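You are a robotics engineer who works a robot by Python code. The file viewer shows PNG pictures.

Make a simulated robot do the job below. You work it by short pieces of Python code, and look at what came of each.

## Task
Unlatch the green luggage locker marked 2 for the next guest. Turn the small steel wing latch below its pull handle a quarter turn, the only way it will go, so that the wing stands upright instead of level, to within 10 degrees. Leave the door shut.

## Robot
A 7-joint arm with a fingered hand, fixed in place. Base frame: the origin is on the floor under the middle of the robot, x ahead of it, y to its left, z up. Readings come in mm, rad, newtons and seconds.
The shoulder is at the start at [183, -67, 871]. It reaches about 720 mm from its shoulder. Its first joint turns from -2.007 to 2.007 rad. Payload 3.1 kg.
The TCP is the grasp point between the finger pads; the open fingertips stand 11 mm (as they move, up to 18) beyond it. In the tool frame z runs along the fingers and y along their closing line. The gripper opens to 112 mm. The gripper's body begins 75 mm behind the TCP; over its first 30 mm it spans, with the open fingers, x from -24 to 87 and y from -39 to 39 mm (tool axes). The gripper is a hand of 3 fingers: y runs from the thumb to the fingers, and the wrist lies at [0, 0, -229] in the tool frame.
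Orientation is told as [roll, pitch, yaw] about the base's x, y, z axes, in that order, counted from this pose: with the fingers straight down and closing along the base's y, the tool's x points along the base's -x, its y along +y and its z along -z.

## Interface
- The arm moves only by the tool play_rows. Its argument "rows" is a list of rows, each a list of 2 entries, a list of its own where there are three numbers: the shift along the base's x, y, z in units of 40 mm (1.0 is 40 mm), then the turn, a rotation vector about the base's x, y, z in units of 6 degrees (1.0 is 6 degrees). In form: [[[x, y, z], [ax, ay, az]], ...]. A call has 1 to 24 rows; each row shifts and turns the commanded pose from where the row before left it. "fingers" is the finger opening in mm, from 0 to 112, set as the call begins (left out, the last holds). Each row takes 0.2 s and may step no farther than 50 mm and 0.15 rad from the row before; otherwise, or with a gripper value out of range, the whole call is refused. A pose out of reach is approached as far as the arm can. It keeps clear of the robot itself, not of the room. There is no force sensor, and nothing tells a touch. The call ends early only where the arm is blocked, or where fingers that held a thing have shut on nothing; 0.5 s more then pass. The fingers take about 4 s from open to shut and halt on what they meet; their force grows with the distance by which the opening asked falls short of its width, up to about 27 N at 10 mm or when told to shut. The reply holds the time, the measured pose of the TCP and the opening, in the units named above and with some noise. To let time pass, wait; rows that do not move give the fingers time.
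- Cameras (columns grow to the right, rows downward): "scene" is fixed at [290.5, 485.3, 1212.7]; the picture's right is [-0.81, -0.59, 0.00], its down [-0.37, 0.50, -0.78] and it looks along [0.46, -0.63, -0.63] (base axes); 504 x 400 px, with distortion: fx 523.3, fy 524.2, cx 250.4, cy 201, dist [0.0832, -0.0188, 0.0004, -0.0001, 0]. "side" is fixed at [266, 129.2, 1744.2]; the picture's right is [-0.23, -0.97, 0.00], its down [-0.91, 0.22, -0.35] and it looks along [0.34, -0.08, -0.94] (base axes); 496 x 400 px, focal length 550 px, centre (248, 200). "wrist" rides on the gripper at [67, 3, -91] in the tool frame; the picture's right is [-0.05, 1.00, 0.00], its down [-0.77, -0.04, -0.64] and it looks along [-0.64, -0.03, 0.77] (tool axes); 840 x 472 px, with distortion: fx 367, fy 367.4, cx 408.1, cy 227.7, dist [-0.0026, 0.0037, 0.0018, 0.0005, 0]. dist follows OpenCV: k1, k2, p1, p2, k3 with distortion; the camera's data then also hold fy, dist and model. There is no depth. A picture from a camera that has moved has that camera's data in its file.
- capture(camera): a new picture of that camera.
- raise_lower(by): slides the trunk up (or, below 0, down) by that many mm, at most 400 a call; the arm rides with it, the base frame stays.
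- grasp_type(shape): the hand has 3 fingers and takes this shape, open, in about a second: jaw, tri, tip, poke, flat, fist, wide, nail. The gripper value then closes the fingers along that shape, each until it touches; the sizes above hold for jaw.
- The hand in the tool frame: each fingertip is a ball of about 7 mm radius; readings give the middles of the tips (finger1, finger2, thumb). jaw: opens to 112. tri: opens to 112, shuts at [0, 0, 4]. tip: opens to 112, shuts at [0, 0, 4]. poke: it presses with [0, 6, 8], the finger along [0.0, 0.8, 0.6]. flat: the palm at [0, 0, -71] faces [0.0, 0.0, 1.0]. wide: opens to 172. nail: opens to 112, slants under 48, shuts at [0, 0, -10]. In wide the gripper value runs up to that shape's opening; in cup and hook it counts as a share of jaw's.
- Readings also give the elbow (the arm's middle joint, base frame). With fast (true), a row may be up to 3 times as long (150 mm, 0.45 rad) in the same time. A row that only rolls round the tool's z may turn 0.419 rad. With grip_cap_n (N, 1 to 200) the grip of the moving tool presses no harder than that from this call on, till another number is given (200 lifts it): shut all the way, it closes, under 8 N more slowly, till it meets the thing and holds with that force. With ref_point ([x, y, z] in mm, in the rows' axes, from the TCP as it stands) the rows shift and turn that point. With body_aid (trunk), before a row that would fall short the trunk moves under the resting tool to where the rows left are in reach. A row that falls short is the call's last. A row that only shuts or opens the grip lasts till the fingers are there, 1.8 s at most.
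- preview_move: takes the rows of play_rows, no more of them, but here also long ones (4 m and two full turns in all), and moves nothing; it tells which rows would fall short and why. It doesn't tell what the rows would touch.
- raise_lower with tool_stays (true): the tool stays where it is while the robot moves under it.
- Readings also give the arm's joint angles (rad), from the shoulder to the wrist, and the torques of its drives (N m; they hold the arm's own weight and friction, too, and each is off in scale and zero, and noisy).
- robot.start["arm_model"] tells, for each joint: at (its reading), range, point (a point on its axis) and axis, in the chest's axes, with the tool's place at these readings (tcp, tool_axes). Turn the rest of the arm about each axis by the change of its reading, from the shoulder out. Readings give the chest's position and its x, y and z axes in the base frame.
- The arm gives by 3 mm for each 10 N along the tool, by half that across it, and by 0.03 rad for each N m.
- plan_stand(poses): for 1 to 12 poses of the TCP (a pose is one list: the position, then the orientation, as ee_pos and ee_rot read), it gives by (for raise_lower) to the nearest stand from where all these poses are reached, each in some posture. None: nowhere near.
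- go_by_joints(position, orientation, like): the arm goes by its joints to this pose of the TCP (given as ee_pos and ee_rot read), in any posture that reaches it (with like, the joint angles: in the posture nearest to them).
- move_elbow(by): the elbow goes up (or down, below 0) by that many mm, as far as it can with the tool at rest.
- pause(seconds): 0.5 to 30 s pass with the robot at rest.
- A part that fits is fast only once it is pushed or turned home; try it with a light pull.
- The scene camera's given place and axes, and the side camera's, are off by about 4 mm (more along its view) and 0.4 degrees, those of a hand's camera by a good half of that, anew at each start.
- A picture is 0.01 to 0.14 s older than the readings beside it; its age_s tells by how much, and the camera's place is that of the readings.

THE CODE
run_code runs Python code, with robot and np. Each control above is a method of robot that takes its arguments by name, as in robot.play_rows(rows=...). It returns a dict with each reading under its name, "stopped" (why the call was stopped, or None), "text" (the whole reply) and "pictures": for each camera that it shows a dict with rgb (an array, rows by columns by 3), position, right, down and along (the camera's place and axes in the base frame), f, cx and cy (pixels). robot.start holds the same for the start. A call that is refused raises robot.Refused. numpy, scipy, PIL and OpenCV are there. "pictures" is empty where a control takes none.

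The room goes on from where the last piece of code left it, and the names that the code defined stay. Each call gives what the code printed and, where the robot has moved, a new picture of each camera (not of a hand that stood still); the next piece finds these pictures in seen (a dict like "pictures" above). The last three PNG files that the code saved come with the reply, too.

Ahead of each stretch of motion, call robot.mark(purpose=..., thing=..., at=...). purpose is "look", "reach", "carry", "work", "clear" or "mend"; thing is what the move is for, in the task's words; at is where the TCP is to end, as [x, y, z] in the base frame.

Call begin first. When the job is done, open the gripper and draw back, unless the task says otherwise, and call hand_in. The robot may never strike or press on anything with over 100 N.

Request:
begin()

```text
The code runs in /workdir/runs/start0.
clock: 0.0
ee_pos: [502.8, -58.4, 847.0]
ee_rot: [-0.001, 0.002, -0.001]
finger_gap: 112.0
shape: jaw
fingertips: [[9.7, 61.6, 6.0], [-10.0, 62.0, 5.5], [0.6, -63.0, 4.2]]
joint angles: [0.496, -0.524, 0.253, 1.614, 0.0, 1.274, -1.545]
joint torques: [0.37, 0.17, -6.14, -3.07, 0.11, 0.0, -0.15]
elbow: [273.9, -61.1, 1111.1]
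trunk travel left (down, up): [-468.0, 522.0]
chest position: [0.9, 0.6, 889.3]
chest axes: [[1.0, 0.0004, -0.0015], [-0.0004, 1.0, -0.0004], [0.0015, 0.0004, 1.0]]
at 0 s; pictures: scene, wrist, side
```

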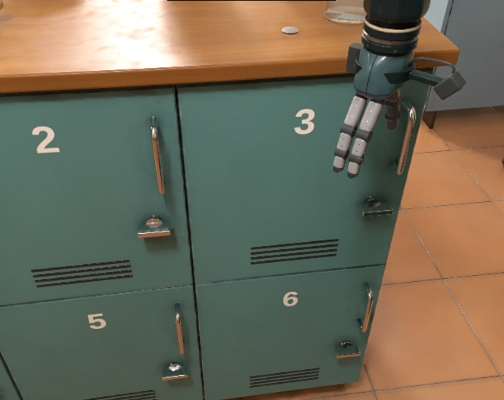

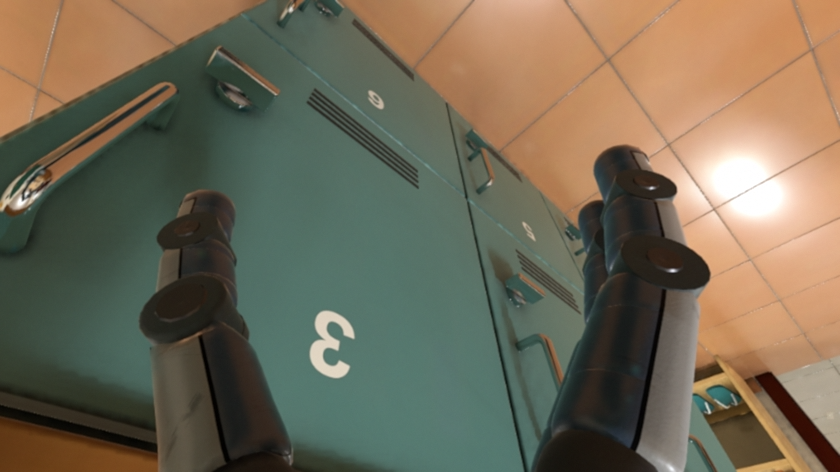

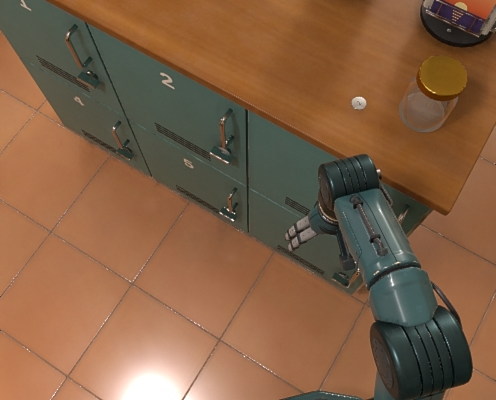

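```python
import cv2, json
from PIL import Image
S=robot.start
print(S.keys())
for k,v in S['pictures'].items():
    print(k,{a:b for a,b in v.items() if a!='rgb'})
print(S['arm_model'])
def crop(p,box,s,name):
    im=Image.fromarray(p['rgb']).crop(box)
    im=im.resize((im.width*s,im.height*s),Image.BICUBIC); im.save(name)
P0=S['pictures']
crop(P0['scene'],(110,100,210,260),7,'a.png')
crop(P0['side'],(190,95,270,185),11,'b.png')
crop(P0['wrist'],(480,240,600,400),7,'c.png')
```

```text
dict_keys(['stopped', 'text', 'clock', 'ee_pos', 'ee_rot', 'finger_gap', 'shape', 'fingertips', 'joint angles', 'joint torques', 'elbow', 'trunk travel left (down, up)', 'chest position', 'chest axes', 'pictures', 'arm_model'])
scene {'position': array([ 290.5,  485.3, 1212.7]), 'right': array([-0.8054, -0.5927,  0.    ]), 'down': array([-0.3715,  0.5048, -0.7792]), 'along': array([ 0.4619, -0.6276, -0.6267]), 'f': 523.3, 'cx': 250.4, 'cy': 201.0, 'fy': 524.2, 'dist': array([ 0.0832, -0.0188,  0.0004, -0.0001,  0.    ]), 'model': 'radial', 'age_s': 0.037}
wrist {'position': array([435.9, -53.2, 938.3]), 'right': array([ 4.68e-02,  9.99e-01, -5.00e-04]), 'down': array([ 0.7719, -0.0358,  0.6348]), 'along': array([ 0.6341, -0.0301, -0.7727]), 'f': 367.0, 'cx': 408.1, 'cy': 227.7, 'fy': 367.4, 'dist': array([-0.0026,  0.0037,  0.0018,  0.0005,  0.    ]), 'model': 'radial', 'age_s': 0.03}
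side {'position': array([ 266. ,  129.2, 1744.2]), 'right': array([-0.232 , -0.9727,  0.    ]), 'down': array([-0.9127,  0.2177, -0.3458]), 'along': array([ 0.3363, -0.0802, -0.9383]), 'f': 549.5, 'cx': 248.0, 'cy': 200.0, 'age_s': 0.031}
{'at': [0.4962, -0.5236, 0.25272, 1.61478, 0.0, 1.27357, -1.54374], 'range': [[-1.95477, 1.95477], [-2.35619, 2.35619], [-0.31416, 2.70526], [0.03491, 2.56563], [-2.86234, 2.86234], [-2.00713, 2.00713], [-3.00197, 3.00197]], 'point': [[58.8, -0.3, -99.8], [181.8, -67.0, -19.6], [181.8, -67.0, 0.4], [272.7, -64.6, 220.1], [351.9, -62.4, 231.0], [499.7, -58.3, 186.0], [499.8, -58.3, 116.0]], 'axis': [[0.0015, 0.0004, -1.0], [0.0015, 0.0004, -1.0], [-0.0275, 0.9996, 0.0004], [-0.0275, 0.9996, 0.0004], [0.9564, 0.0264, -0.291], [-0.0275, 0.9996, 0.0003], [0.0019, 0.0003, -1.0]], 'slides': [False, False, False, False, False, False, False], 'tcp': [500.1, -58.3, -42.7], 'tool_axes': [[-1.0, -0.0005, -0.0019], [-0.0005, 1.0, 0.0003], [0.0019, 0.0003, -1.0]]}
at 0 s; pictures: a.png, b.png, c.png
```

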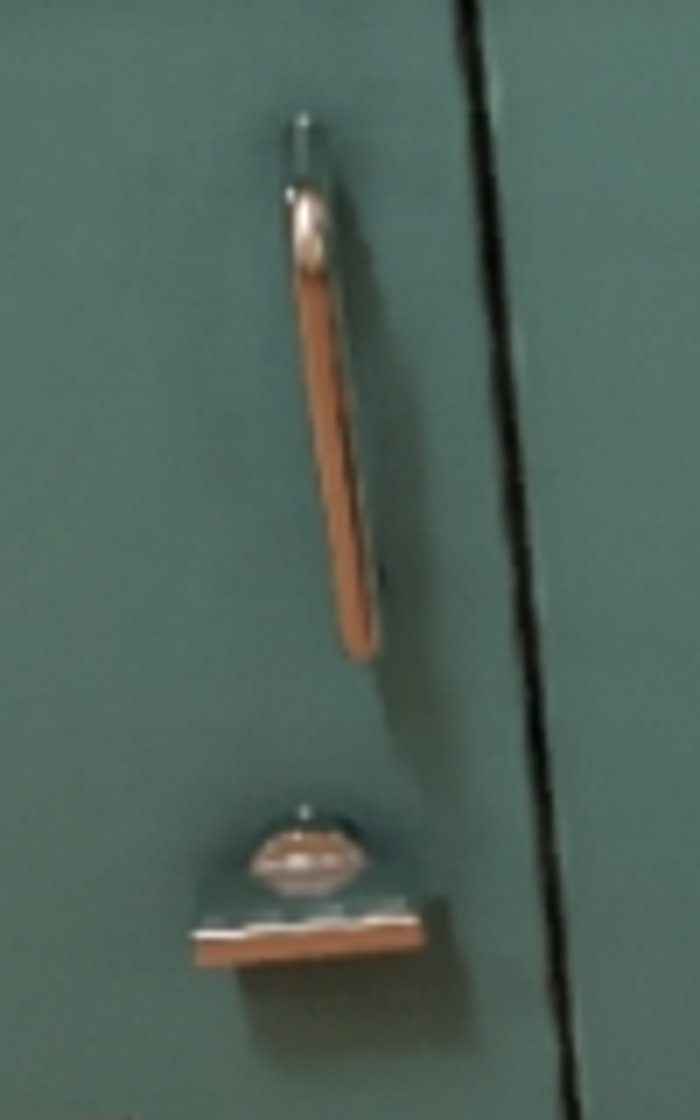

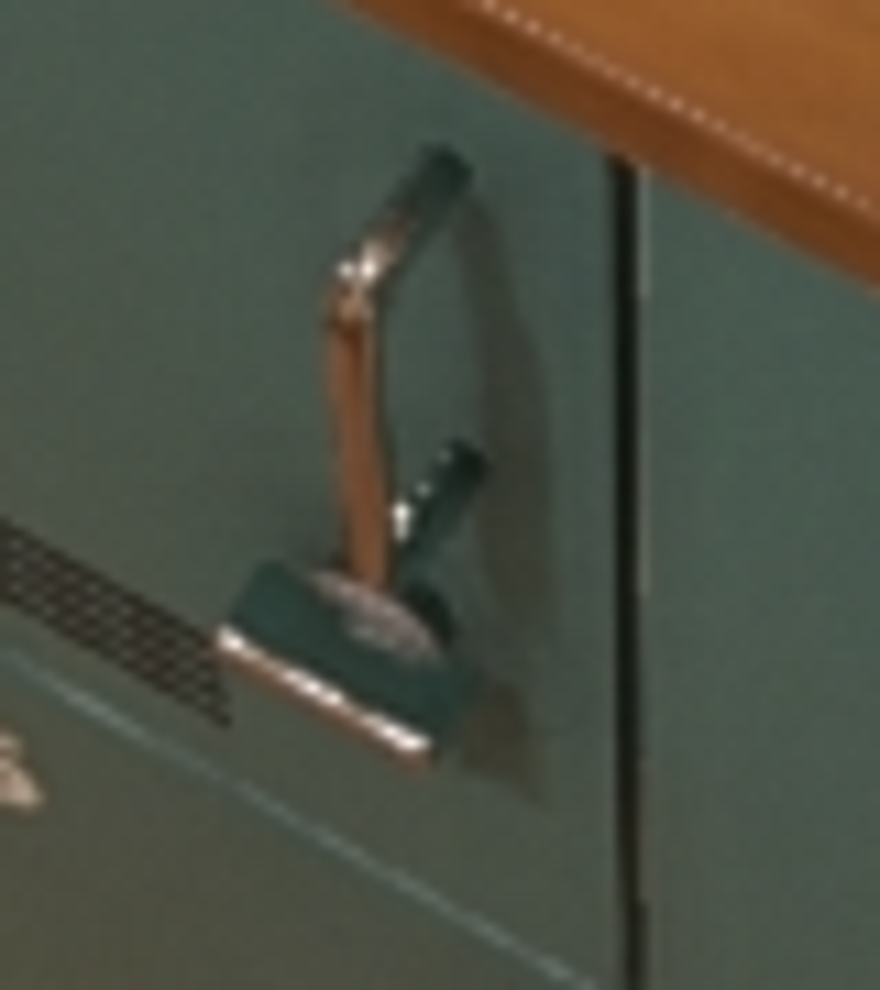

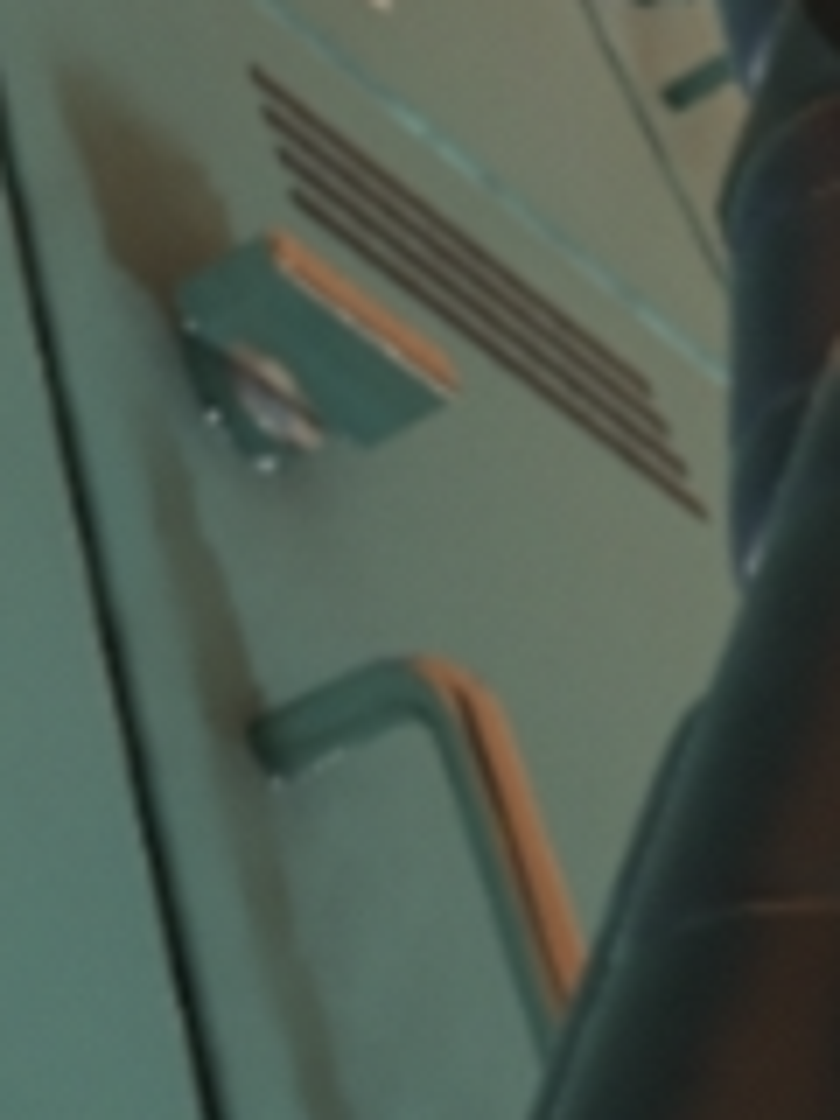

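```python
def Kd(p):
    K=np.array([[p['f'],0,p['cx']],[0,p.get('fy',p['f']),p['cy']],[0,0,1.]])
    return K,np.array(p.get('dist',np.zeros(5)),float)
def ray(p,uv):
    K,d=Kd(p)
    x,y=cv2.undistortPoints(np.array([[uv]],float),K,d)[0,0]
    v=x*p['right']+y*p['down']+p['along']
    return np.array(p['position']),v/np.linalg.norm(v)
def proj(p,X):
    K,d=Kd(p); X=np.atleast_2d(X)-p['position']
    C=np.stack([X@p['right'],X@p['down'],X@p['along']],1)
    return cv2.projectPoints(C,np.zeros(3),np.zeros(3),K,d)[0][:,0]
def tri(obs):
    A=np.zeros((3,3));b=np.zeros(3);rs=[ray(p,uv) for p,uv in obs]
    for o,v in rs:
        M=np.eye(3)-np.outer(v,v);A+=M;b+=M@o
    X=np.linalg.solve(A,b)
    return X,[round(float(np.linalg.norm(np.cross(X-o,v))),1) for o,v in rs]
sc=lambda x,y:(P0['scene'],(110+x/7-.5,100+y/7-.5))
sd=lambda x,y:(P0['side'],(190+x/11-.5,95+y/11-.5))
wr=lambda x,y:(P0['wrist'],(480+x/7-.5,240+y/7-.5))
np.set_printoptions(precision=3,suppress=True)
for n,o in dict(L=[sc(194,936),sd(218,632),wr(452,398)],R=[sc(418,917),sd(428,750),wr(272,256)],
  Lb=[sc(200,875),sd(268,560),wr(372,450)],Rb=[sd(478,678),wr(182,312)],
  htop=[sc(303,125),sd(450,160)],hbot=[sd(468,455),wr(262,748)]).items():
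    print(n,*tri(o))
for k,s in (('scene',3),('side',3),('wrist',2)):
    p=P0[k];crop(p,(0,0,p['rgb'].shape[1],p['rgb'].shape[0]),s,k+'.png')
```

```text
L [792.153  94.516 649.424] [7.8, 5.0, 3.4]
R [757.642  59.006 647.499] [7.7, 4.5, 3.8]
Lb [803.403  81.621 652.145] [7.8, 4.5, 4.2]
Rb [765.56   44.66  647.833] [1.0, 1.0]
htop [777.522  44.719 842.395] [5.2, 5.2]
hbot [776.6    42.239 723.034] [1.2, 1.2]
at 0 s; pictures: scene.png, side.png, wrist.png
```

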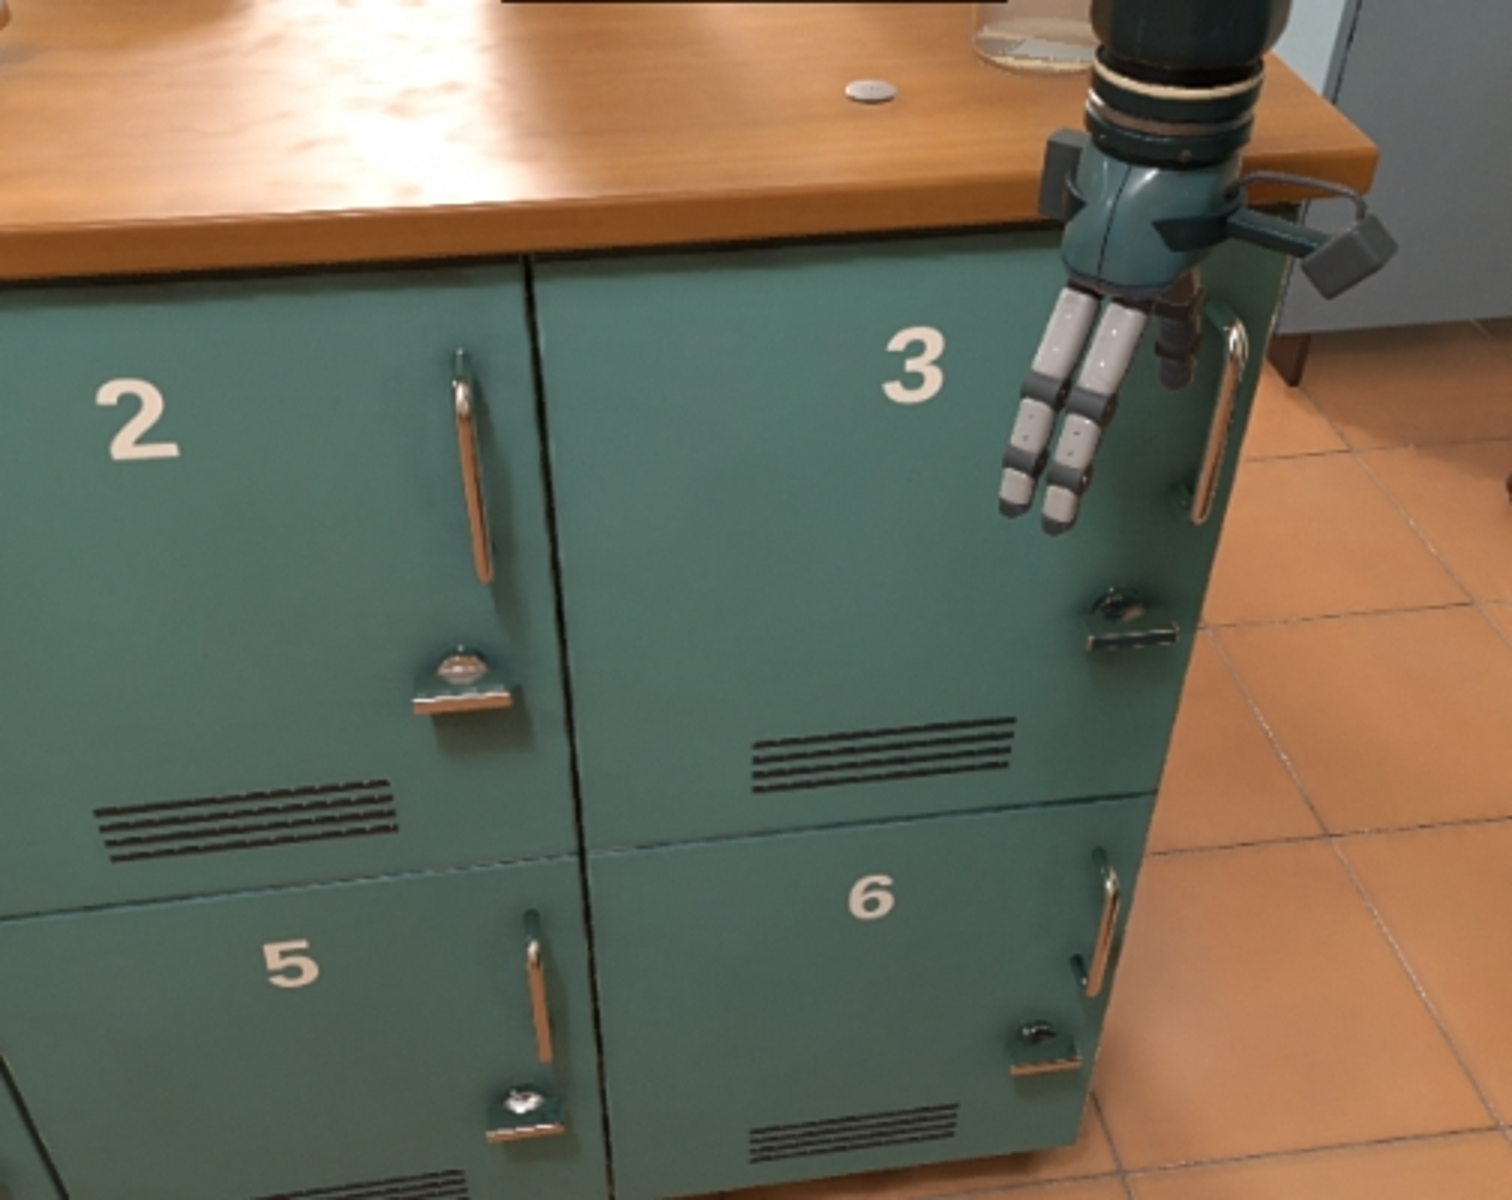

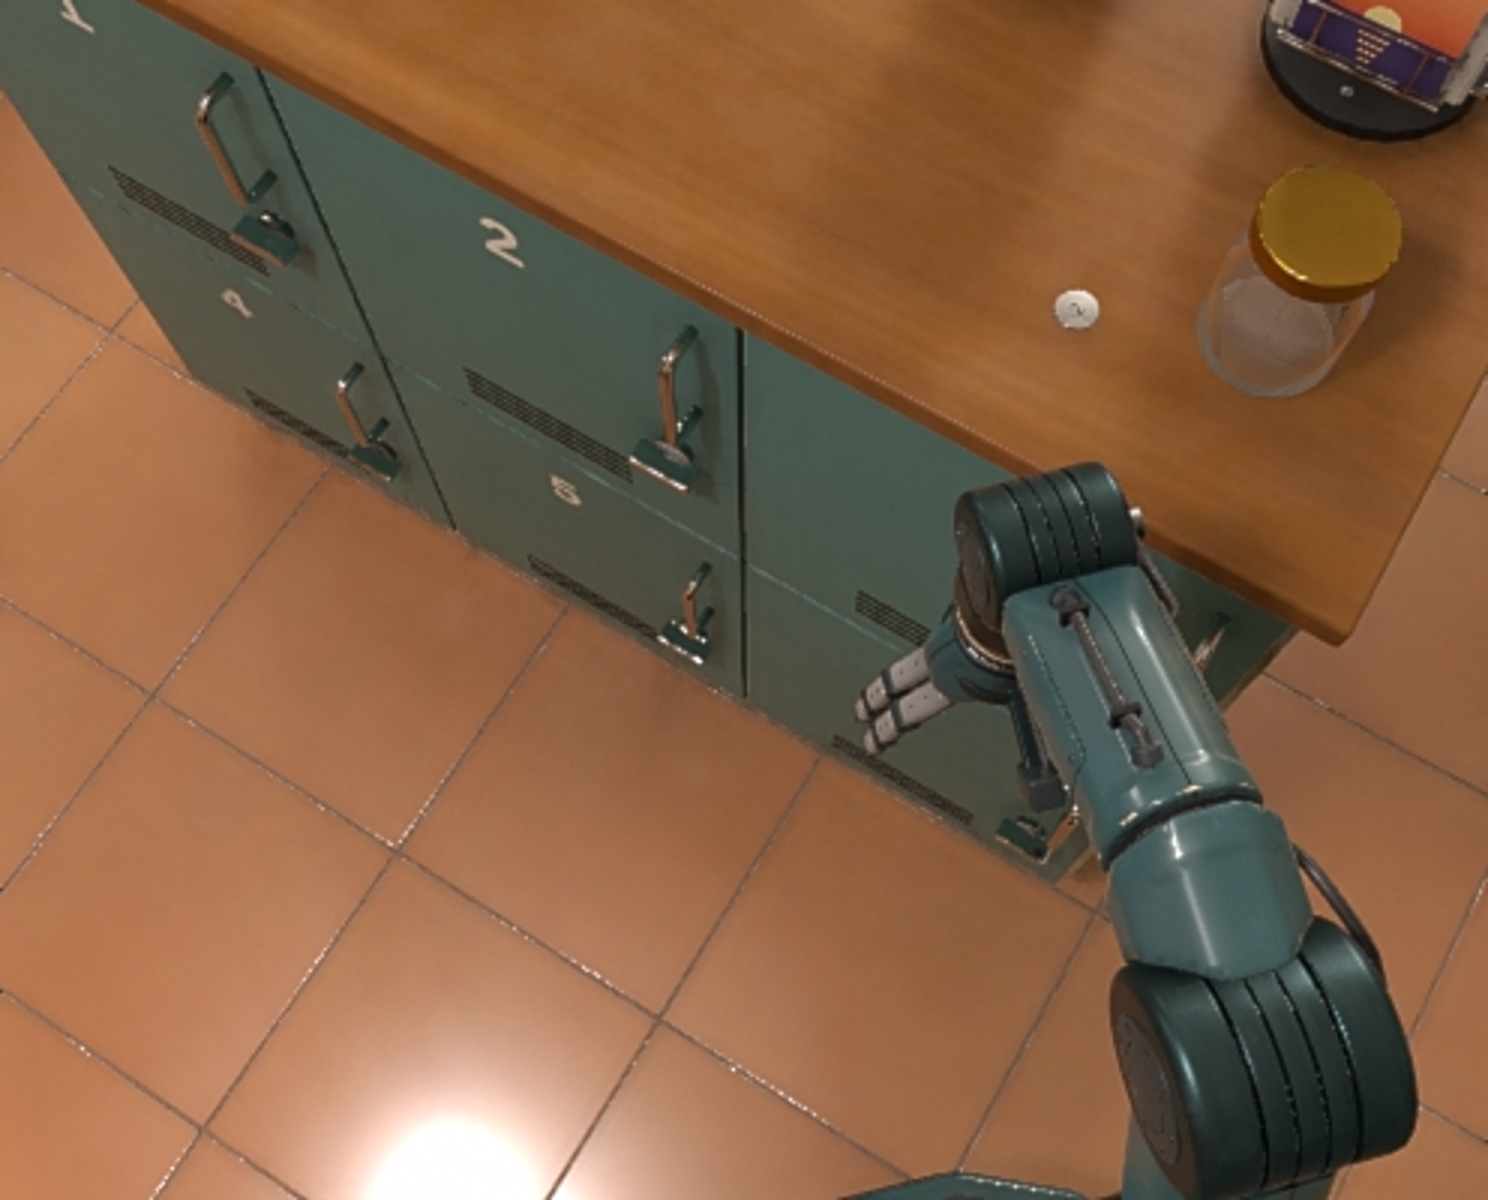

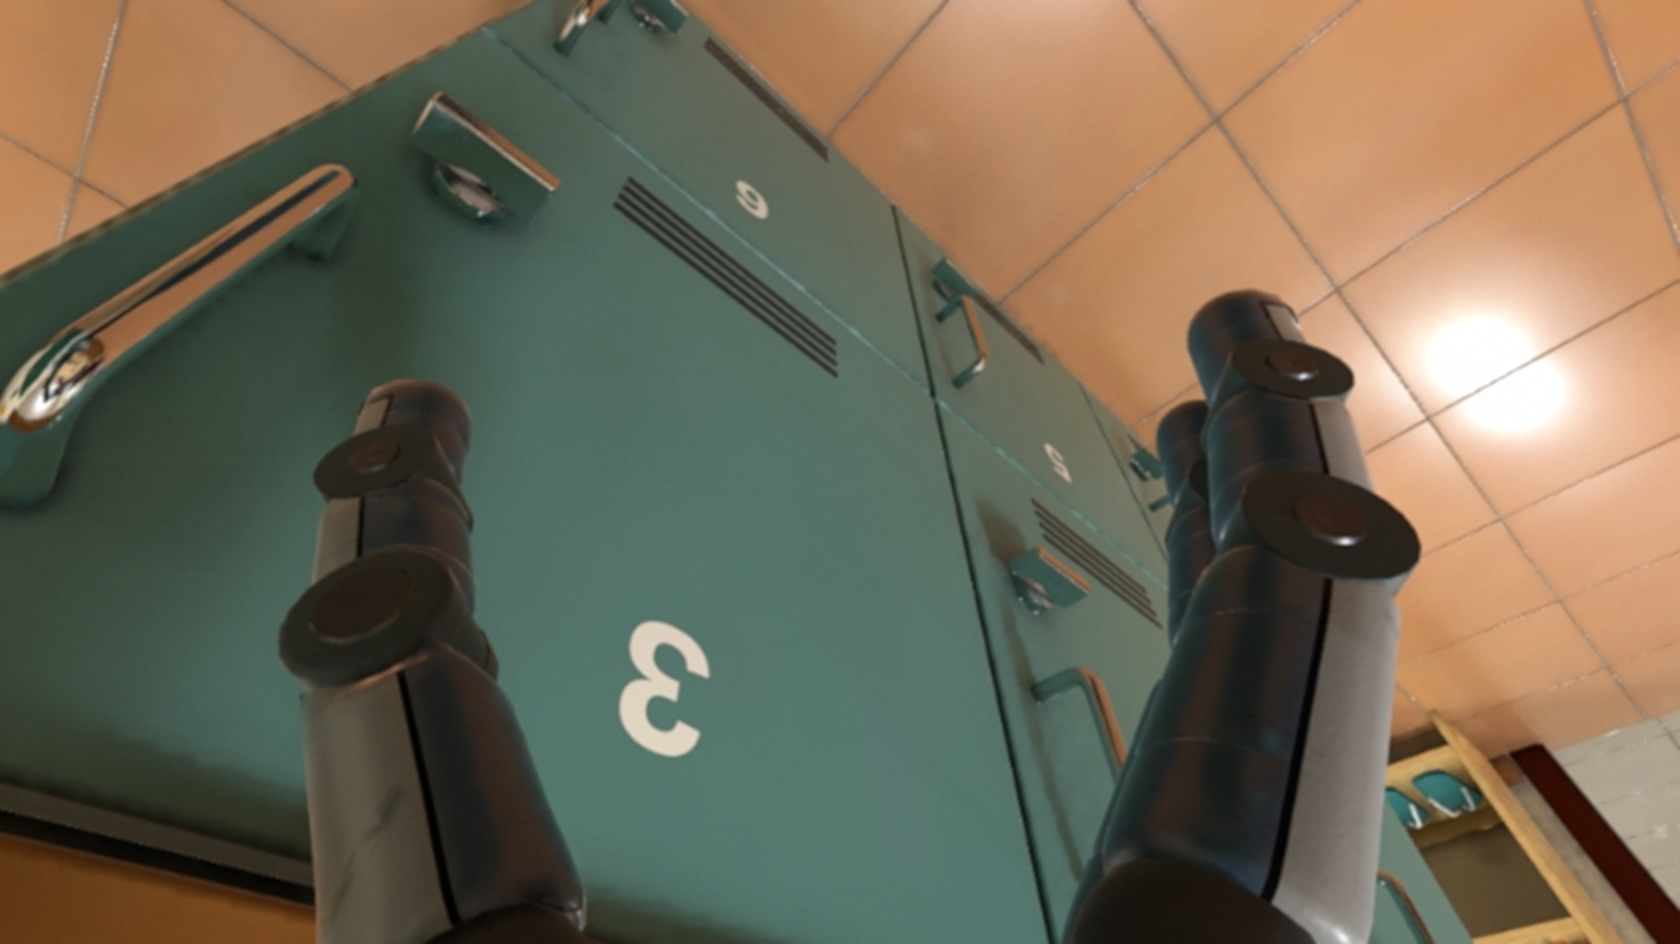

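```python
from scipy.optimize import least_squares
from scipy.spatial.transform import Rotation as Rot
A=lambda x,y:('scene',(x/3-.5,y/3-.5)); B=lambda x,y:('side',(x/3-.5,y/3-.5)); C=lambda x,y:('wrist',(x/2-.5,y/2-.5))
a_=lambda x,y:('scene',sc(x,y)[1]); b_=lambda x,y:('side',sd(x,y)[1]); c_=lambda x,y:('wrist',wr(x,y)[1])
pts={'v2tl':[A(94,812),B(464,369),c_(708,519)],'v2tr':[A(389,782),c_(291,193)],'v2br':[A(398,828),B(631,482),c_(250,67)],'v2bl':[A(110,860),c_(652,392)],
'v3tl':[A(753,746),B(858,592),C(837,376)],'v3tr':[A(1016,719),C(613,204)],'v3bl':[A(752,791),B(856,611),C(836,343)],'v3br':[A(1008,764),C(628,178)],
'cross':[A(582,855),B(743,562),C(934,397)],'v6tl':[A(750,1131),B(836,737),C(828,161)],'v6tr':[A(959,1105),B(972,815),C(704,46)],
'htop':[a_(303,128),b_(450,160)],'hbot':[b_(468,455),c_(262,748)],
'_L':[a_(194,936),b_(218,632),c_(452,398)],'_R':[a_(418,917),b_(428,750),c_(272,256)],'_Lb':[b_(268,560),c_(372,450)],'_Rb':[b_(478,678),c_(182,312)],
'_Llo':[a_(197,966),c_(460,378)],'_Rlo':[a_(424,945),c_(276,228)],
'_L3':[A(1088,636),C(555,190)],'_R3':[A(1177,628),C(436,100)]}
def adj(p,d):
    R=Rot.from_rotvec(d[3:]).as_matrix();q=dict(p)
    q['position']=p['position']+d[:3]
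    for k in('right','down','along'):q[k]=R@p[k]
    return q
def bundle(cams,pts,level=[]):
    names=list(pts);cn=list(cams)
    X0=np.array([tri([(cams[c],uv) for c,uv in pts[n]])[0] for n in names])
    def un(x):
        cs={c:adj(cams[c],x[6*i:6*i+6]) for i,c in enumerate(cn)}
        return cs,x[6*len(cn)],x[6*len(cn)+1],dict(zip(names,x[6*len(cn)+2:].reshape(-1,3)))
    def f(x):
        cs,th,d,X=un(x);n=np.array([np.cos(th),np.sin(th),0]);r=[]
        for i,c in enumerate(cn):
            s=.55 if c.startswith('wrist') else 1
            r+=list(x[6*i:6*i+3]/(4*s))+list(x[6*i+3:6*i+6]/(np.radians(.4)*s))
        for k in names:
            for c,uv in pts[k]: r+=list((proj(cs[c],X[k])[0]-uv)/.5)
            if k[0]!='_': r.append((X[k]@n-d)/1.)
        for a,b in level:r.append((X[a][2]-X[b][2])/.5)
        return np.array(r)
    x0=np.r_[np.zeros(6*len(cn)),-.75,540,X0.ravel()]
    s=least_squares(f,x0,x_scale='jac',loss='soft_l1')
    print('cost',s.cost,len(s.fun)-len(x0)); print(s.x[:6*len(cn)].reshape(-1,6)*[1,1,1,57.3,57.3,57.3])
    return un(s.x)
lev=[('v2tl','v2tr'),('v2tr','v3tl'),('v3tl','v3tr'),('v2bl','v2br'),('v2br','v3bl'),('v3bl','v3br'),('v6tl','v6tr')]
cs,th,d,X=bundle(P0,pts,lev)
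n=np.array([np.cos(th),np.sin(th),0]);l=np.array([-n[1],n[0],0])
print(np.degrees(th),d)
for k,v in X.items():print(k,v,'out',round(d-v@n,1),'left',round(v@l,1))
```

```text
cost 15.727016921363852 57
[[ 0.296 -1.01  -1.864  0.146  0.577  0.259]
 [-0.325 -0.326  0.228 -0.042 -0.153 -0.079]
 [ 0.781  2.378  0.967  0.069 -0.223  0.122]]
-44.91229263888421 524.0823704635527
v2tl [947.356 208.136 557.684] out 0.1 left 816.3
v2tr [833.993  94.36  557.485] out 0.1 left 655.6
v2br [834.398  94.677 518.651] out 0.0 left 656.2
v2bl [947.982 208.641 518.726] out 0.0 left 817.1
v3tl [685.804 -53.91  557.515] out 0.3 left 446.0
v3tr [ 572.847 -167.946  557.544] out -0.2 left 285.5
v3bl [685.627 -54.005 518.728] out 0.4 left 445.8
v3br [ 572.805 -167.858  518.764] out -0.1 left 285.5
cross [760.795  19.786 477.87 ] out -0.7 left 551.2
v6tl [684.307 -55.529 156.482] out 0.3 left 443.8
v6tr [ 572.348 -168.163  156.487] out 0.0 left 285.0
htop [784.949  45.286 831.814] out 0.2 left 586.3
hbot [785.861  45.055 717.858] out -0.6 left 586.7
_L [797.562  96.847 642.295] out 27.6 left 631.7
_R [762.806  60.934 639.923] out 26.9 left 581.7
_Lb [809.306  84.181 644.088] out 10.4 left 631.0
_Rb [776.904  47.794 638.675] out 7.6 left 582.4
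_Llo [795.686  99.115 638.392] out 30.6 left 632.0
_Rlo [760.351  62.499 634.965] out 29.7 left 581.1
_L3 [ 535.004 -163.756  644.686] out 29.6 left 261.8
_R3 [ 499.304 -197.992  646.216] out 30.7 left 212.3
at 0 s; pictures: none, as the robot has not moved
```

```python
AM=S['arm_model'];q0=np.array(AM['at']);rng=np.array(AM['range'])
def fk(q,chest,full=False):
    R=np.eye(3);t=np.zeros(3);ps=[]
    for i in range(7):
        a=np.array(AM['axis'][i]);a=a/np.linalg.norm(a);p=np.array(AM['point'][i])
        ps.append(R@p+t+chest)
        Ri=Rot.from_rotvec(a*(q[i]-q0[i])).as_matrix()
        t=R@(p-Ri@p)+t;R=R@Ri
    o=(R@np.array(AM['tcp'])+t+chest,R@np.array(AM['tool_axes']).T)
    return o+(np.array(ps),) if full else o
R00=np.diag([-1.,1,-1])
toR=lambda e:Rot.from_euler('xyz',e).as_matrix()@R00
toE=lambda R:Rot.from_matrix(R@R00.T).as_euler('xyz')
up=np.array([0,0,1.])
def Wp(out,left,z):return n*(d-out)+l*left+up*z
def Rtool(lean,sgn,roll=0):
    z=Rot.from_rotvec(up*np.radians(lean)).apply(n);y=up*sgn;x=np.cross(y,z)
    return Rot.from_rotvec(z*np.radians(roll)).as_matrix()@np.stack([x,y,z],1)
def ik(p,R,chest,qi):
    def f(q):
        a,b=fk(q,chest);return np.r_[a-p,300*Rot.from_matrix(b@R.T).as_rotvec(),.3*(q-qi)]
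    s=least_squares(f,np.clip(qi,rng[:,0]+.01,rng[:,1]-.01),bounds=(rng[:,0],rng[:,1]));return s.x,np.linalg.norm(s.fun[:6])
ch=np.array(S['chest position'])
for lean in (0,4,7,10):
  for sgn in (1,-1):
    G=Wp(24,606.6,640)
    r=robot.plan_stand(poses=[list(map(float,np.r_[G,toE(Rtool(lean,sgn,ro))])) for ro in (-89,-45,0,45,89)])
    print(lean,sgn,r['text'][:300])
    for dz in (-200,-250):
        q,e=ik(G,Rtool(lean,sgn),ch+[0,0,dz],np.array([-.3,-.1,.9,.6,1.5,1.,0]))
        print('   ',dz,q,round(e,1))
```

```text
0 1 by: None
    -200 [-0.4    0.     1.536  0.288  1.469 -1.19  -1.299] 3.6
    -250 [-0.4   -0.     1.431  0.287 -1.63   1.186  1.728] 1.5
0 -1 by: None
    -200 [-0.4    0.     1.537  0.287  1.469 -1.19   1.842] 3.6
    -250 [-0.401  0.     1.431  0.287  1.511 -1.186  1.728] 1.4
4 1 by: None
    -200 [-0.481  0.119  1.343  0.688  1.336 -1.131 -1.059] 0.0
    -250 [-0.491  0.132  1.209  0.739  1.374 -1.11  -1.149] 0.0
4 -1 by: None
    -200 [-0.656  0.346  1.663  0.035  1.495 -1.029  1.717] 0.0
    -250 [-0.708  0.413  1.555  0.035  1.56  -1.009  1.591] 0.0
7 1 by: None
    -200 [-0.506  0.165  1.26   0.861  1.249 -1.094 -0.942] 0.0
    -250 [-0.517  0.18   1.131  0.898  1.295 -1.064 -1.042] 0.0
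7 -1 by: None
    -200 [-0.816  0.565  1.663  0.035  1.474 -0.919  1.729] 0.0
    -250 [-0.851  0.608  1.555  0.035  1.557 -0.905  1.593] 0.0
10 1 by: None
    -200 [-0.517  0.195  1.199  0.991  1.164 -1.063 -0.846] 0.0
    -250 [-0.533  0.216  1.071  1.02   1.214 -1.022 -0.951] 0.0
10 -1 by: None
    -200 [-0.925  0.717  1.663  0.035  1.454 -0.825  1.742] 0.0
    -250 [-0.954  0.752  1.555  0.035  1.554 -0.811  1.595] 0.0
at 0 s; pictures: scene, wrist, side
```

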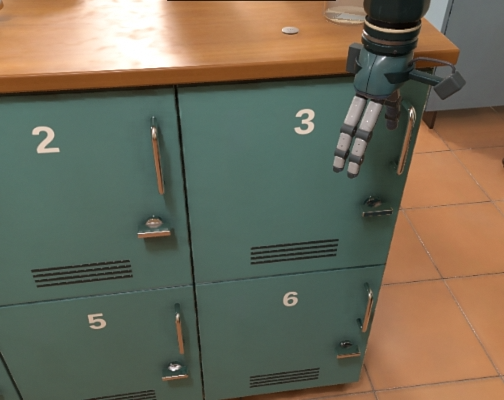

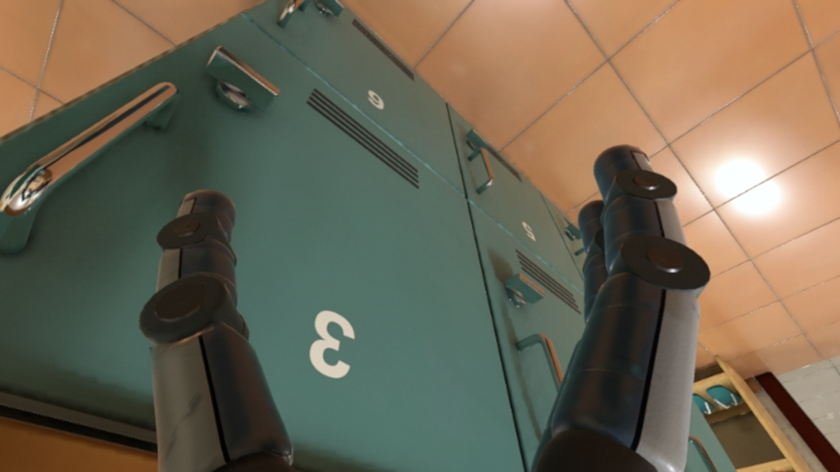

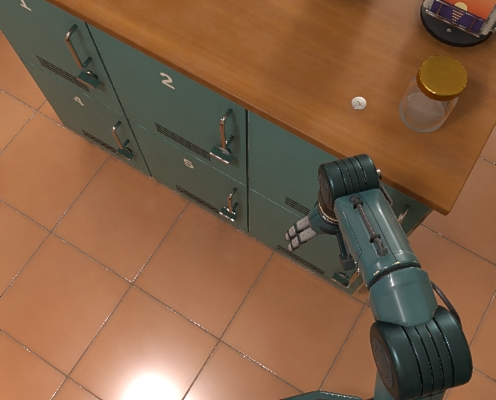

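```python
G=Wp(24,606.6,640);print(G)
print(robot.plan_stand(poses=[list(S['ee_pos'])+list(S['ee_rot'])])['text'])
for lean in (0,7,12,16,20,25,30):
  o=[]
  for sgn,ro in ((1,0),(-1,0),(1,89),(1,-89)):
    r=robot.plan_stand(poses=[list(map(float,np.r_[G,toE(Rtool(lean,sgn,ro))]))])
    o.append(r['text'][:100])
  print(lean,o)
print(toE(Rtool(7,1)),toE(Rtool(7,-1)))
```

```text
[782.426  76.517 640.   ]
by: 0.0
0 ['by: None', 'by: None', 'by: None', 'by: None']
7 ['by: None', 'by: None', 'by: None', 'by: None']
12 ['by: None', 'by: None', 'by: None', 'by: None']
16 ['by: None', 'by: None', 'by: None', 'by: None']
20 ['by: -200.0', 'by: -200.0', 'by: -200.0', 'by: -200.0']
25 ['by: -200.0', 'by: -200.0', 'by: -200.0', 'by: -200.0']
30 ['by: -200.0', 'by: -200.0', 'by: -200.0', 'by: -200.0']
[ 1.571  0.    -2.232] [-1.571  0.     0.909]
at 0 s; pictures: scene, wrist, side
```

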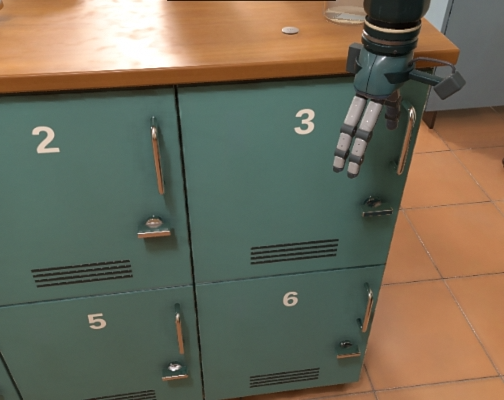

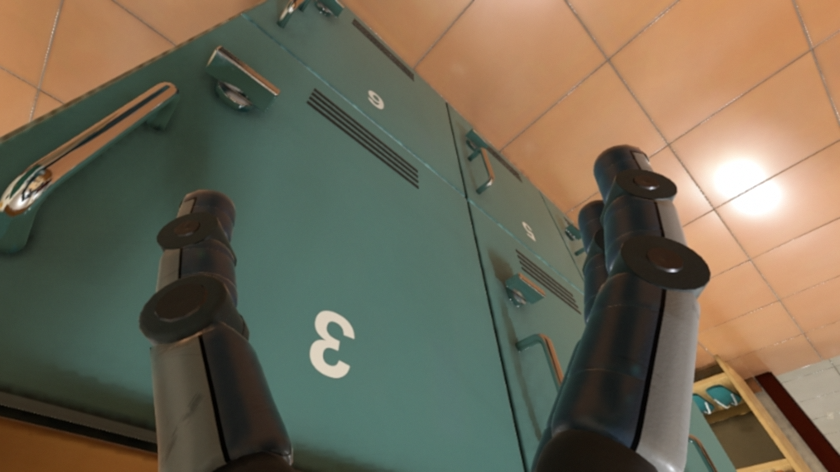

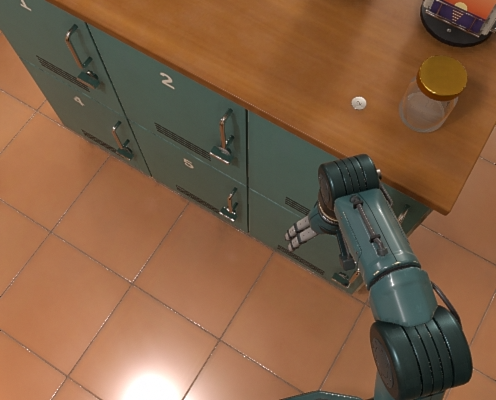

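```python
def mkrows(poses):
    rows=[]
    for (p0,R0),(p1,R1) in zip(poses[:-1],poses[1:]):
        rows.append([[float(v) for v in (p1-p0)/40],[float(v) for v in np.degrees(Rot.from_matrix(R1@R0.T).as_rotvec())/6]])
    return rows
def line(p0,R0,p1,R1,N):
    w=Rot.from_matrix(R1@R0.T).as_rotvec()
    return [(p0+(p1-p0)*s,Rot.from_rotvec(w*s).as_matrix()@R0) for s in np.linspace(0,1,N+1)]
p0=np.array(S['ee_pos']);R0=toR(S['ee_rot'])
for sgn in (1,-1):
  print('angle',np.degrees(Rot.from_matrix(Rtool(7,sgn)@R0.T).magnitude()))
  for lean in (0,5,10,15,20):
    R=Rtool(lean,sgn);g=G+[0,0,220];pre=g-70*R[:,2]
    ps=line(p0,R0,pre,R,20)+line(pre,R,g,R,3)[1:]
    r=robot.preview_move(rows=mkrows(ps));print(sgn,lean,r['text'])
```

```text
angle 143.88297073787663
1 0 every row is in reach
fingertips at the last pose, as now bent (base frame): [[792.0, 80.0, 921.0], [778.0, 66.0, 921.0], [784.0, 74.0, 796.0]]
1 5 every row is in reach
fingertips at the last pose, as now bent (base frame): [[792.0, 82.0, 921.0], [779.0, 66.0, 921.0], [784.0, 74.0, 796.0]]
1 10 every row is in reach
fingertips at the last pose, as now bent (base frame): [[791.0, 81.0, 921.0], [779.0, 65.0, 921.0], [784.0, 73.0, 796.0]]
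1 15 every row is in reach
fingertips at the last pose, as now bent (base frame): [[790.0, 84.0, 921.0], [780.0, 66.0, 921.0], [784.0, 75.0, 796.0]]
1 20 every row is in reach
fingertips at the last pose, as now bent (base frame): [[790.0, 84.0, 921.0], [782.0, 66.0, 921.0], [785.0, 75.0, 796.0]]
angle 101.13671497144026
-1 0 every row is in reach
fingertips at the last pose, as now bent (base frame): [[778.0, 66.0, 797.0], [792.0, 80.0, 797.0], [784.0, 74.0, 922.0]]
-1 5 every row is in reach
fingertips at the last pose, as now bent (base frame): [[779.0, 66.0, 797.0], [792.0, 82.0, 797.0], [785.0, 74.0, 922.0]]
-1 10 every row is in reach
fingertips at the last pose, as now bent (base frame): [[779.0, 65.0, 797.0], [791.0, 81.0, 797.0], [784.0, 74.0, 922.0]]
-1 15 every row is in reach
fingertips at the last pose, as now bent (base frame): [[780.0, 66.0, 797.0], [789.0, 83.0, 797.0], [784.0, 75.0, 922.0]]
-1 20 every row is in reach
fingertips at the last pose, as now bent (base frame): [[782.0, 65.0, 797.0], [790.0, 84.0, 797.0], [785.0, 75.0, 922.0]]
at 0 s; pictures: scene, wrist, side
```

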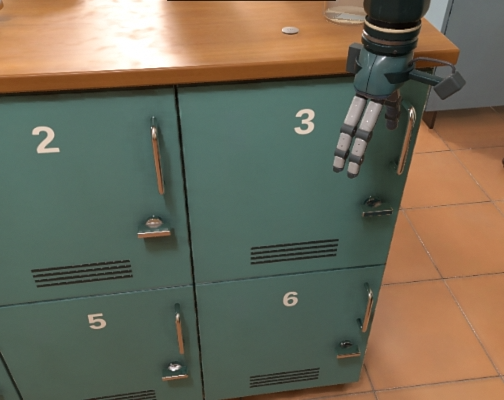

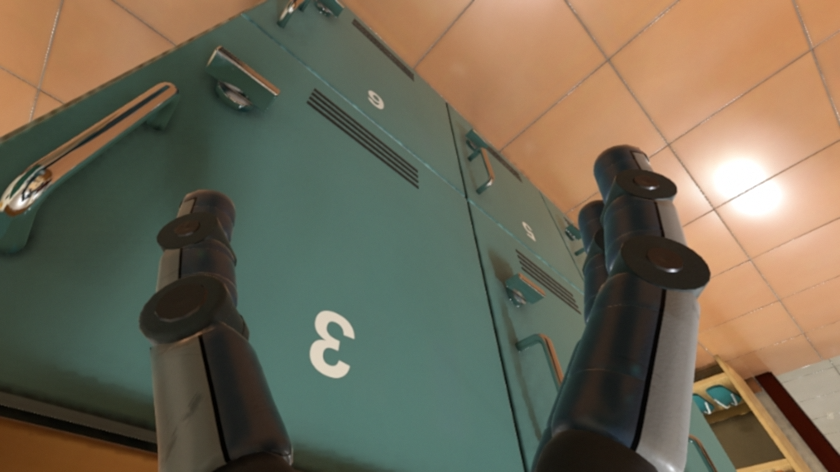

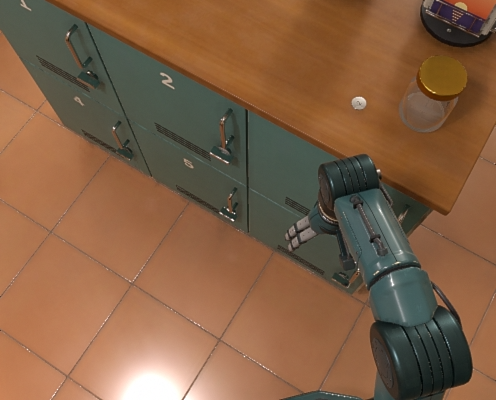

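```python
def smooth(N,a=.25):
    t=(np.arange(N)+.5)/N;v=np.minimum(1,np.minimum(t,1-t)/a);s=np.r_[0,np.cumsum(v)];return s/s[-1]
def curve(p0,R0,c1,c2,p1,R1,N,a=.25):
    w=Rot.from_matrix(R1@R0.T).as_rotvec()
    return [((1-s)**3*p0+3*(1-s)**2*s*c1+3*(1-s)*s*s*c2+s**3*p1,Rot.from_rotvec(w*s).as_matrix()@R0) for s in smooth(N,a)]
out=lambda p:d-np.asarray(p)@n
DZ=200
for lean in (3,5,7):
  R=Rtool(lean,-1);g=G+[0,0,DZ];pre=g-60*R[:,2]
  for ro in (105,-105):
    ps=curve(p0,R0,p0+80*l-15*n,pre-50*R[:,2]-40*l,pre,R,14)+[(g,R)]+line(g,R,g,Rtool(lean,-1,ro),7)[1:]
    print(lean,ro,robot.preview_move(rows=mkrows(ps))['text'].split('\n')[0])
R=Rtool(5,-1);g=G+[0,0,DZ];pre=g-60*R[:,2]
q=q0.copy()
for p,Rr in curve(p0,R0,p0+80*l-15*n,pre-50*R[:,2]-40*l,pre,R,18)+[(g,R)]:
    q,e=ik(p,Rr,ch,q);_,_,J=fk(q,ch,True)
    print(p.round(),q.round(2),round(e,1),'out tcp/thumb/cam/wrist/elbow',np.round([out(p),out(p+Rr@[0,-71,11]),out(p+Rr@[87,0,-91]),out(J[5]),out(J[3])]))
print('counter corner',[ (x:=tri([(cs['scene'],A(1378,148)[1]),(cs['side'],B(1347,638)[1])])),out(x[0])])
```

```text
3 105 every row is in reach
3 -105 every row is in reach
5 105 every row is in reach
5 -105 every row is in reach
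7 105 every row is in reach
7 -105 every row is in reach
[503. -58. 847.] [ 0.49 -0.52  0.26  1.6  -0.    1.28 -1.54] 0.0 out tcp/thumb/cam/wrist/elbow [127.  77. 188. 127. 284.]
[504. -57. 847.] [ 0.49 -0.52  0.26  1.6  -0.01  1.28 -1.54] 0.0 out tcp/thumb/cam/wrist/elbow [127.  77. 190. 130. 285.]
[508. -52. 847.] [ 0.47 -0.53  0.26  1.61 -0.05  1.26 -1.51] 0.0 out tcp/thumb/cam/wrist/elbow [128.  77. 193. 139. 289.]
[514. -43. 847.] [ 0.43 -0.55  0.25  1.62 -0.12  1.23 -1.46] 0.0 out tcp/thumb/cam/wrist/elbow [130.  76. 198. 155. 295.]
[524. -30. 847.] [ 0.38 -0.58  0.26  1.62 -0.22  1.21 -1.39] 0.0 out tcp/thumb/cam/wrist/elbow [131.  76. 205. 177. 302.]
[539. -13. 846.] [ 0.31 -0.6   0.29  1.62 -0.35  1.19 -1.29] 0.0 out tcp/thumb/cam/wrist/elbow [133.  76. 212. 204. 311.]
[556.   4. 846.] [ 0.24 -0.62  0.34  1.59 -0.48  1.18 -1.2 ] 0.0 out tcp/thumb/cam/wrist/elbow [134.  76. 218. 230. 318.]
[574.  22. 845.] [ 0.18 -0.63  0.41  1.56 -0.61  1.19 -1.13] 0.0 out tcp/thumb/cam/wrist/elbow [133.  77. 221. 253. 326.]
[592.  39. 844.] [ 0.12 -0.64  0.48  1.51 -0.74  1.21 -1.07] 0.0 out tcp/thumb/cam/wrist/elbow [132.  77. 223. 274. 334.]
[612.  55. 843.] [ 0.07 -0.63  0.57  1.44 -0.87  1.23 -1.02] 0.0 out tcp/thumb/cam/wrist/elbow [130.  78. 223. 292. 341.]
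[632.  70. 843.] [ 0.02 -0.62  0.67  1.38 -0.99  1.25 -0.99] 0.0 out tcp/thumb/cam/wrist/elbow [126.  78. 221. 306. 348.]
[651.  83. 842.] [-0.02 -0.6   0.76  1.3  -1.11  1.28 -0.97] 0.0 out tcp/thumb/cam/wrist/elbow [122.  78. 217. 317. 354.]
[671.  95. 841.] [-0.06 -0.57  0.86  1.23 -1.23  1.3  -0.96] 0.0 out tcp/thumb/cam/wrist/elbow [116.  78. 211. 324. 358.]
[690. 104. 841.] [-0.09 -0.54  0.96  1.15 -1.36  1.32 -0.96] 0.0 out tcp/thumb/cam/wrist/elbow [109.  78. 202. 327. 360.]
[708. 111. 840.] [-0.11 -0.51  1.05  1.08 -1.49  1.33 -0.95] 0.0 out tcp/thumb/cam/wrist/elbow [101.  77. 191. 326. 359.]
[721. 114. 840.] [-0.12 -0.49  1.12  1.03 -1.59  1.33 -0.95] 0.0 out tcp/thumb/cam/wrist/elbow [ 94.  75. 182. 321. 357.]
[730. 115. 840.] [-0.12 -0.48  1.17  1.   -1.67  1.34 -0.95] 0.0 out tcp/thumb/cam/wrist/elbow [ 89.  74. 174. 316. 354.]
[735. 115. 840.] [-0.12 -0.47  1.2   0.98 -1.72  1.34 -0.94] 0.0 out tcp/thumb/cam/wrist/elbow [ 85.  73. 169. 313. 352.]
[736. 115. 840.] [-0.12 -0.47  1.21  0.98 -1.73  1.34 -0.94] 0.0 out tcp/thumb/cam/wrist/elbow [ 84.  73. 167. 312. 351.]
[782.  77. 840.] [-0.18 -0.27  1.34  0.69 -1.77  1.19 -1.07] 0.0 out tcp/thumb/cam/wrist/elbow [ 24.  13. 107. 252. 324.]
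counter corner [(array([ 475.116, -246.069,  912.05 ]), [0.4, 0.4]), np.float64(13.880414416822703)]
at 0 s; pictures: scene, wrist, side
```

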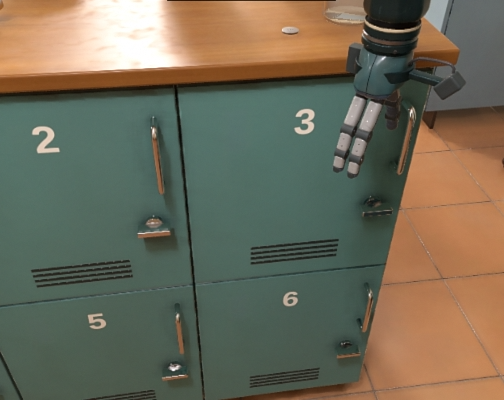

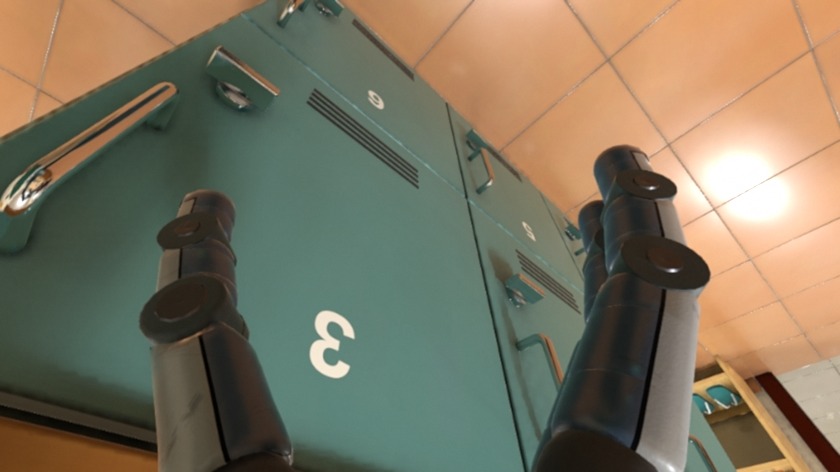

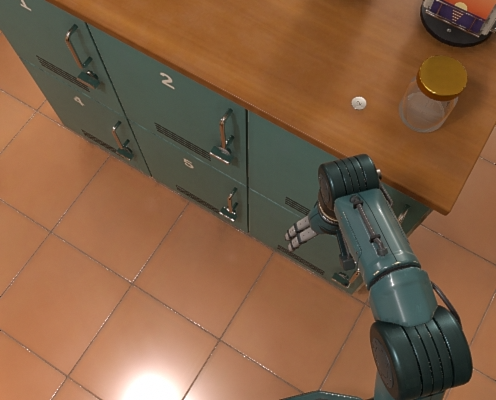

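```python
LEAN=4
Rg=Rtool(LEAN,-1);pre=G-50*Rg[:,2]
robot.mark(purpose="reach",thing="wing latch of locker 2",at=[float(v) for v in pre])
r=robot.raise_lower(by=-200);print(r['text'])
if not r['stopped']:
    p1=np.array(r['ee_pos']);R1=toR(r['ee_rot'])
    W1=robot.capture(camera='wrist')['pictures']['wrist']
    ps=curve(p1,R1,p1+80*l-15*n,pre-50*Rg[:,2]-40*l,pre,Rg,18)
    r=robot.play_rows(rows=mkrows(ps),fingers=40);print(r['text']);print(pre,toE(Rg))
```

```text
clock: 2.9
ee_pos: [501.5, -59.3, 647.0]
ee_rot: [-0.001, 0.002, -0.001]
finger_gap: 112.0
shape: jaw
fingertips: [[9.7, 61.6, 6.0], [-10.0, 62.0, 5.5], [0.6, -63.0, 4.2]]
joint angles: [0.501, -0.529, 0.253, 1.611, 0.0, 1.278, -1.543]
joint torques: [0.79, -0.06, -5.85, -2.86, 0.11, -0.07, -0.13]
elbow: [275.8, -64.8, 911.6]
trunk travel left (down, up): [-268.0, 722.0]
chest position: [1.7, -1.0, 690.3]
chest axes: [[1.0, 0.0, -0.0014], [0.0, 1.0, -0.0004], [0.0014, 0.0004, 1.0]]
clock: 7.5
ee_pos: [745.9, 110.0, 639.8]
ee_rot: [-1.569, 0.003, 0.854]
finger_gap: 39.1
shape: jaw
fingertips: [[9.8, 26.9, 3.9], [-9.7, 26.9, 4.8], [-0.4, -26.9, 4.6]]
joint angles: [-0.161, -0.407, 1.23, 0.92, -1.731, 1.328, -0.972]
joint torques: [0.14, 0.42, -10.49, -3.28, -0.45, 0.33, -0.21]
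elbow: [395.5, 147.2, 736.9]
joints allow a turn about the tool's z of: [4.363, -2.094]
trunk travel left (down, up): [-268.0, 722.0]
chest position: [0.6, 1.3, 691.3]
chest axes: [[1.0, 0.0, -0.0022], [0.0, 1.0, -0.0021], [0.0022, 0.0021, 1.0]]
[744.641 109.262 640.   ] [-1.571  0.     0.857]
at 7 s; pictures: scene, wrist, side
```

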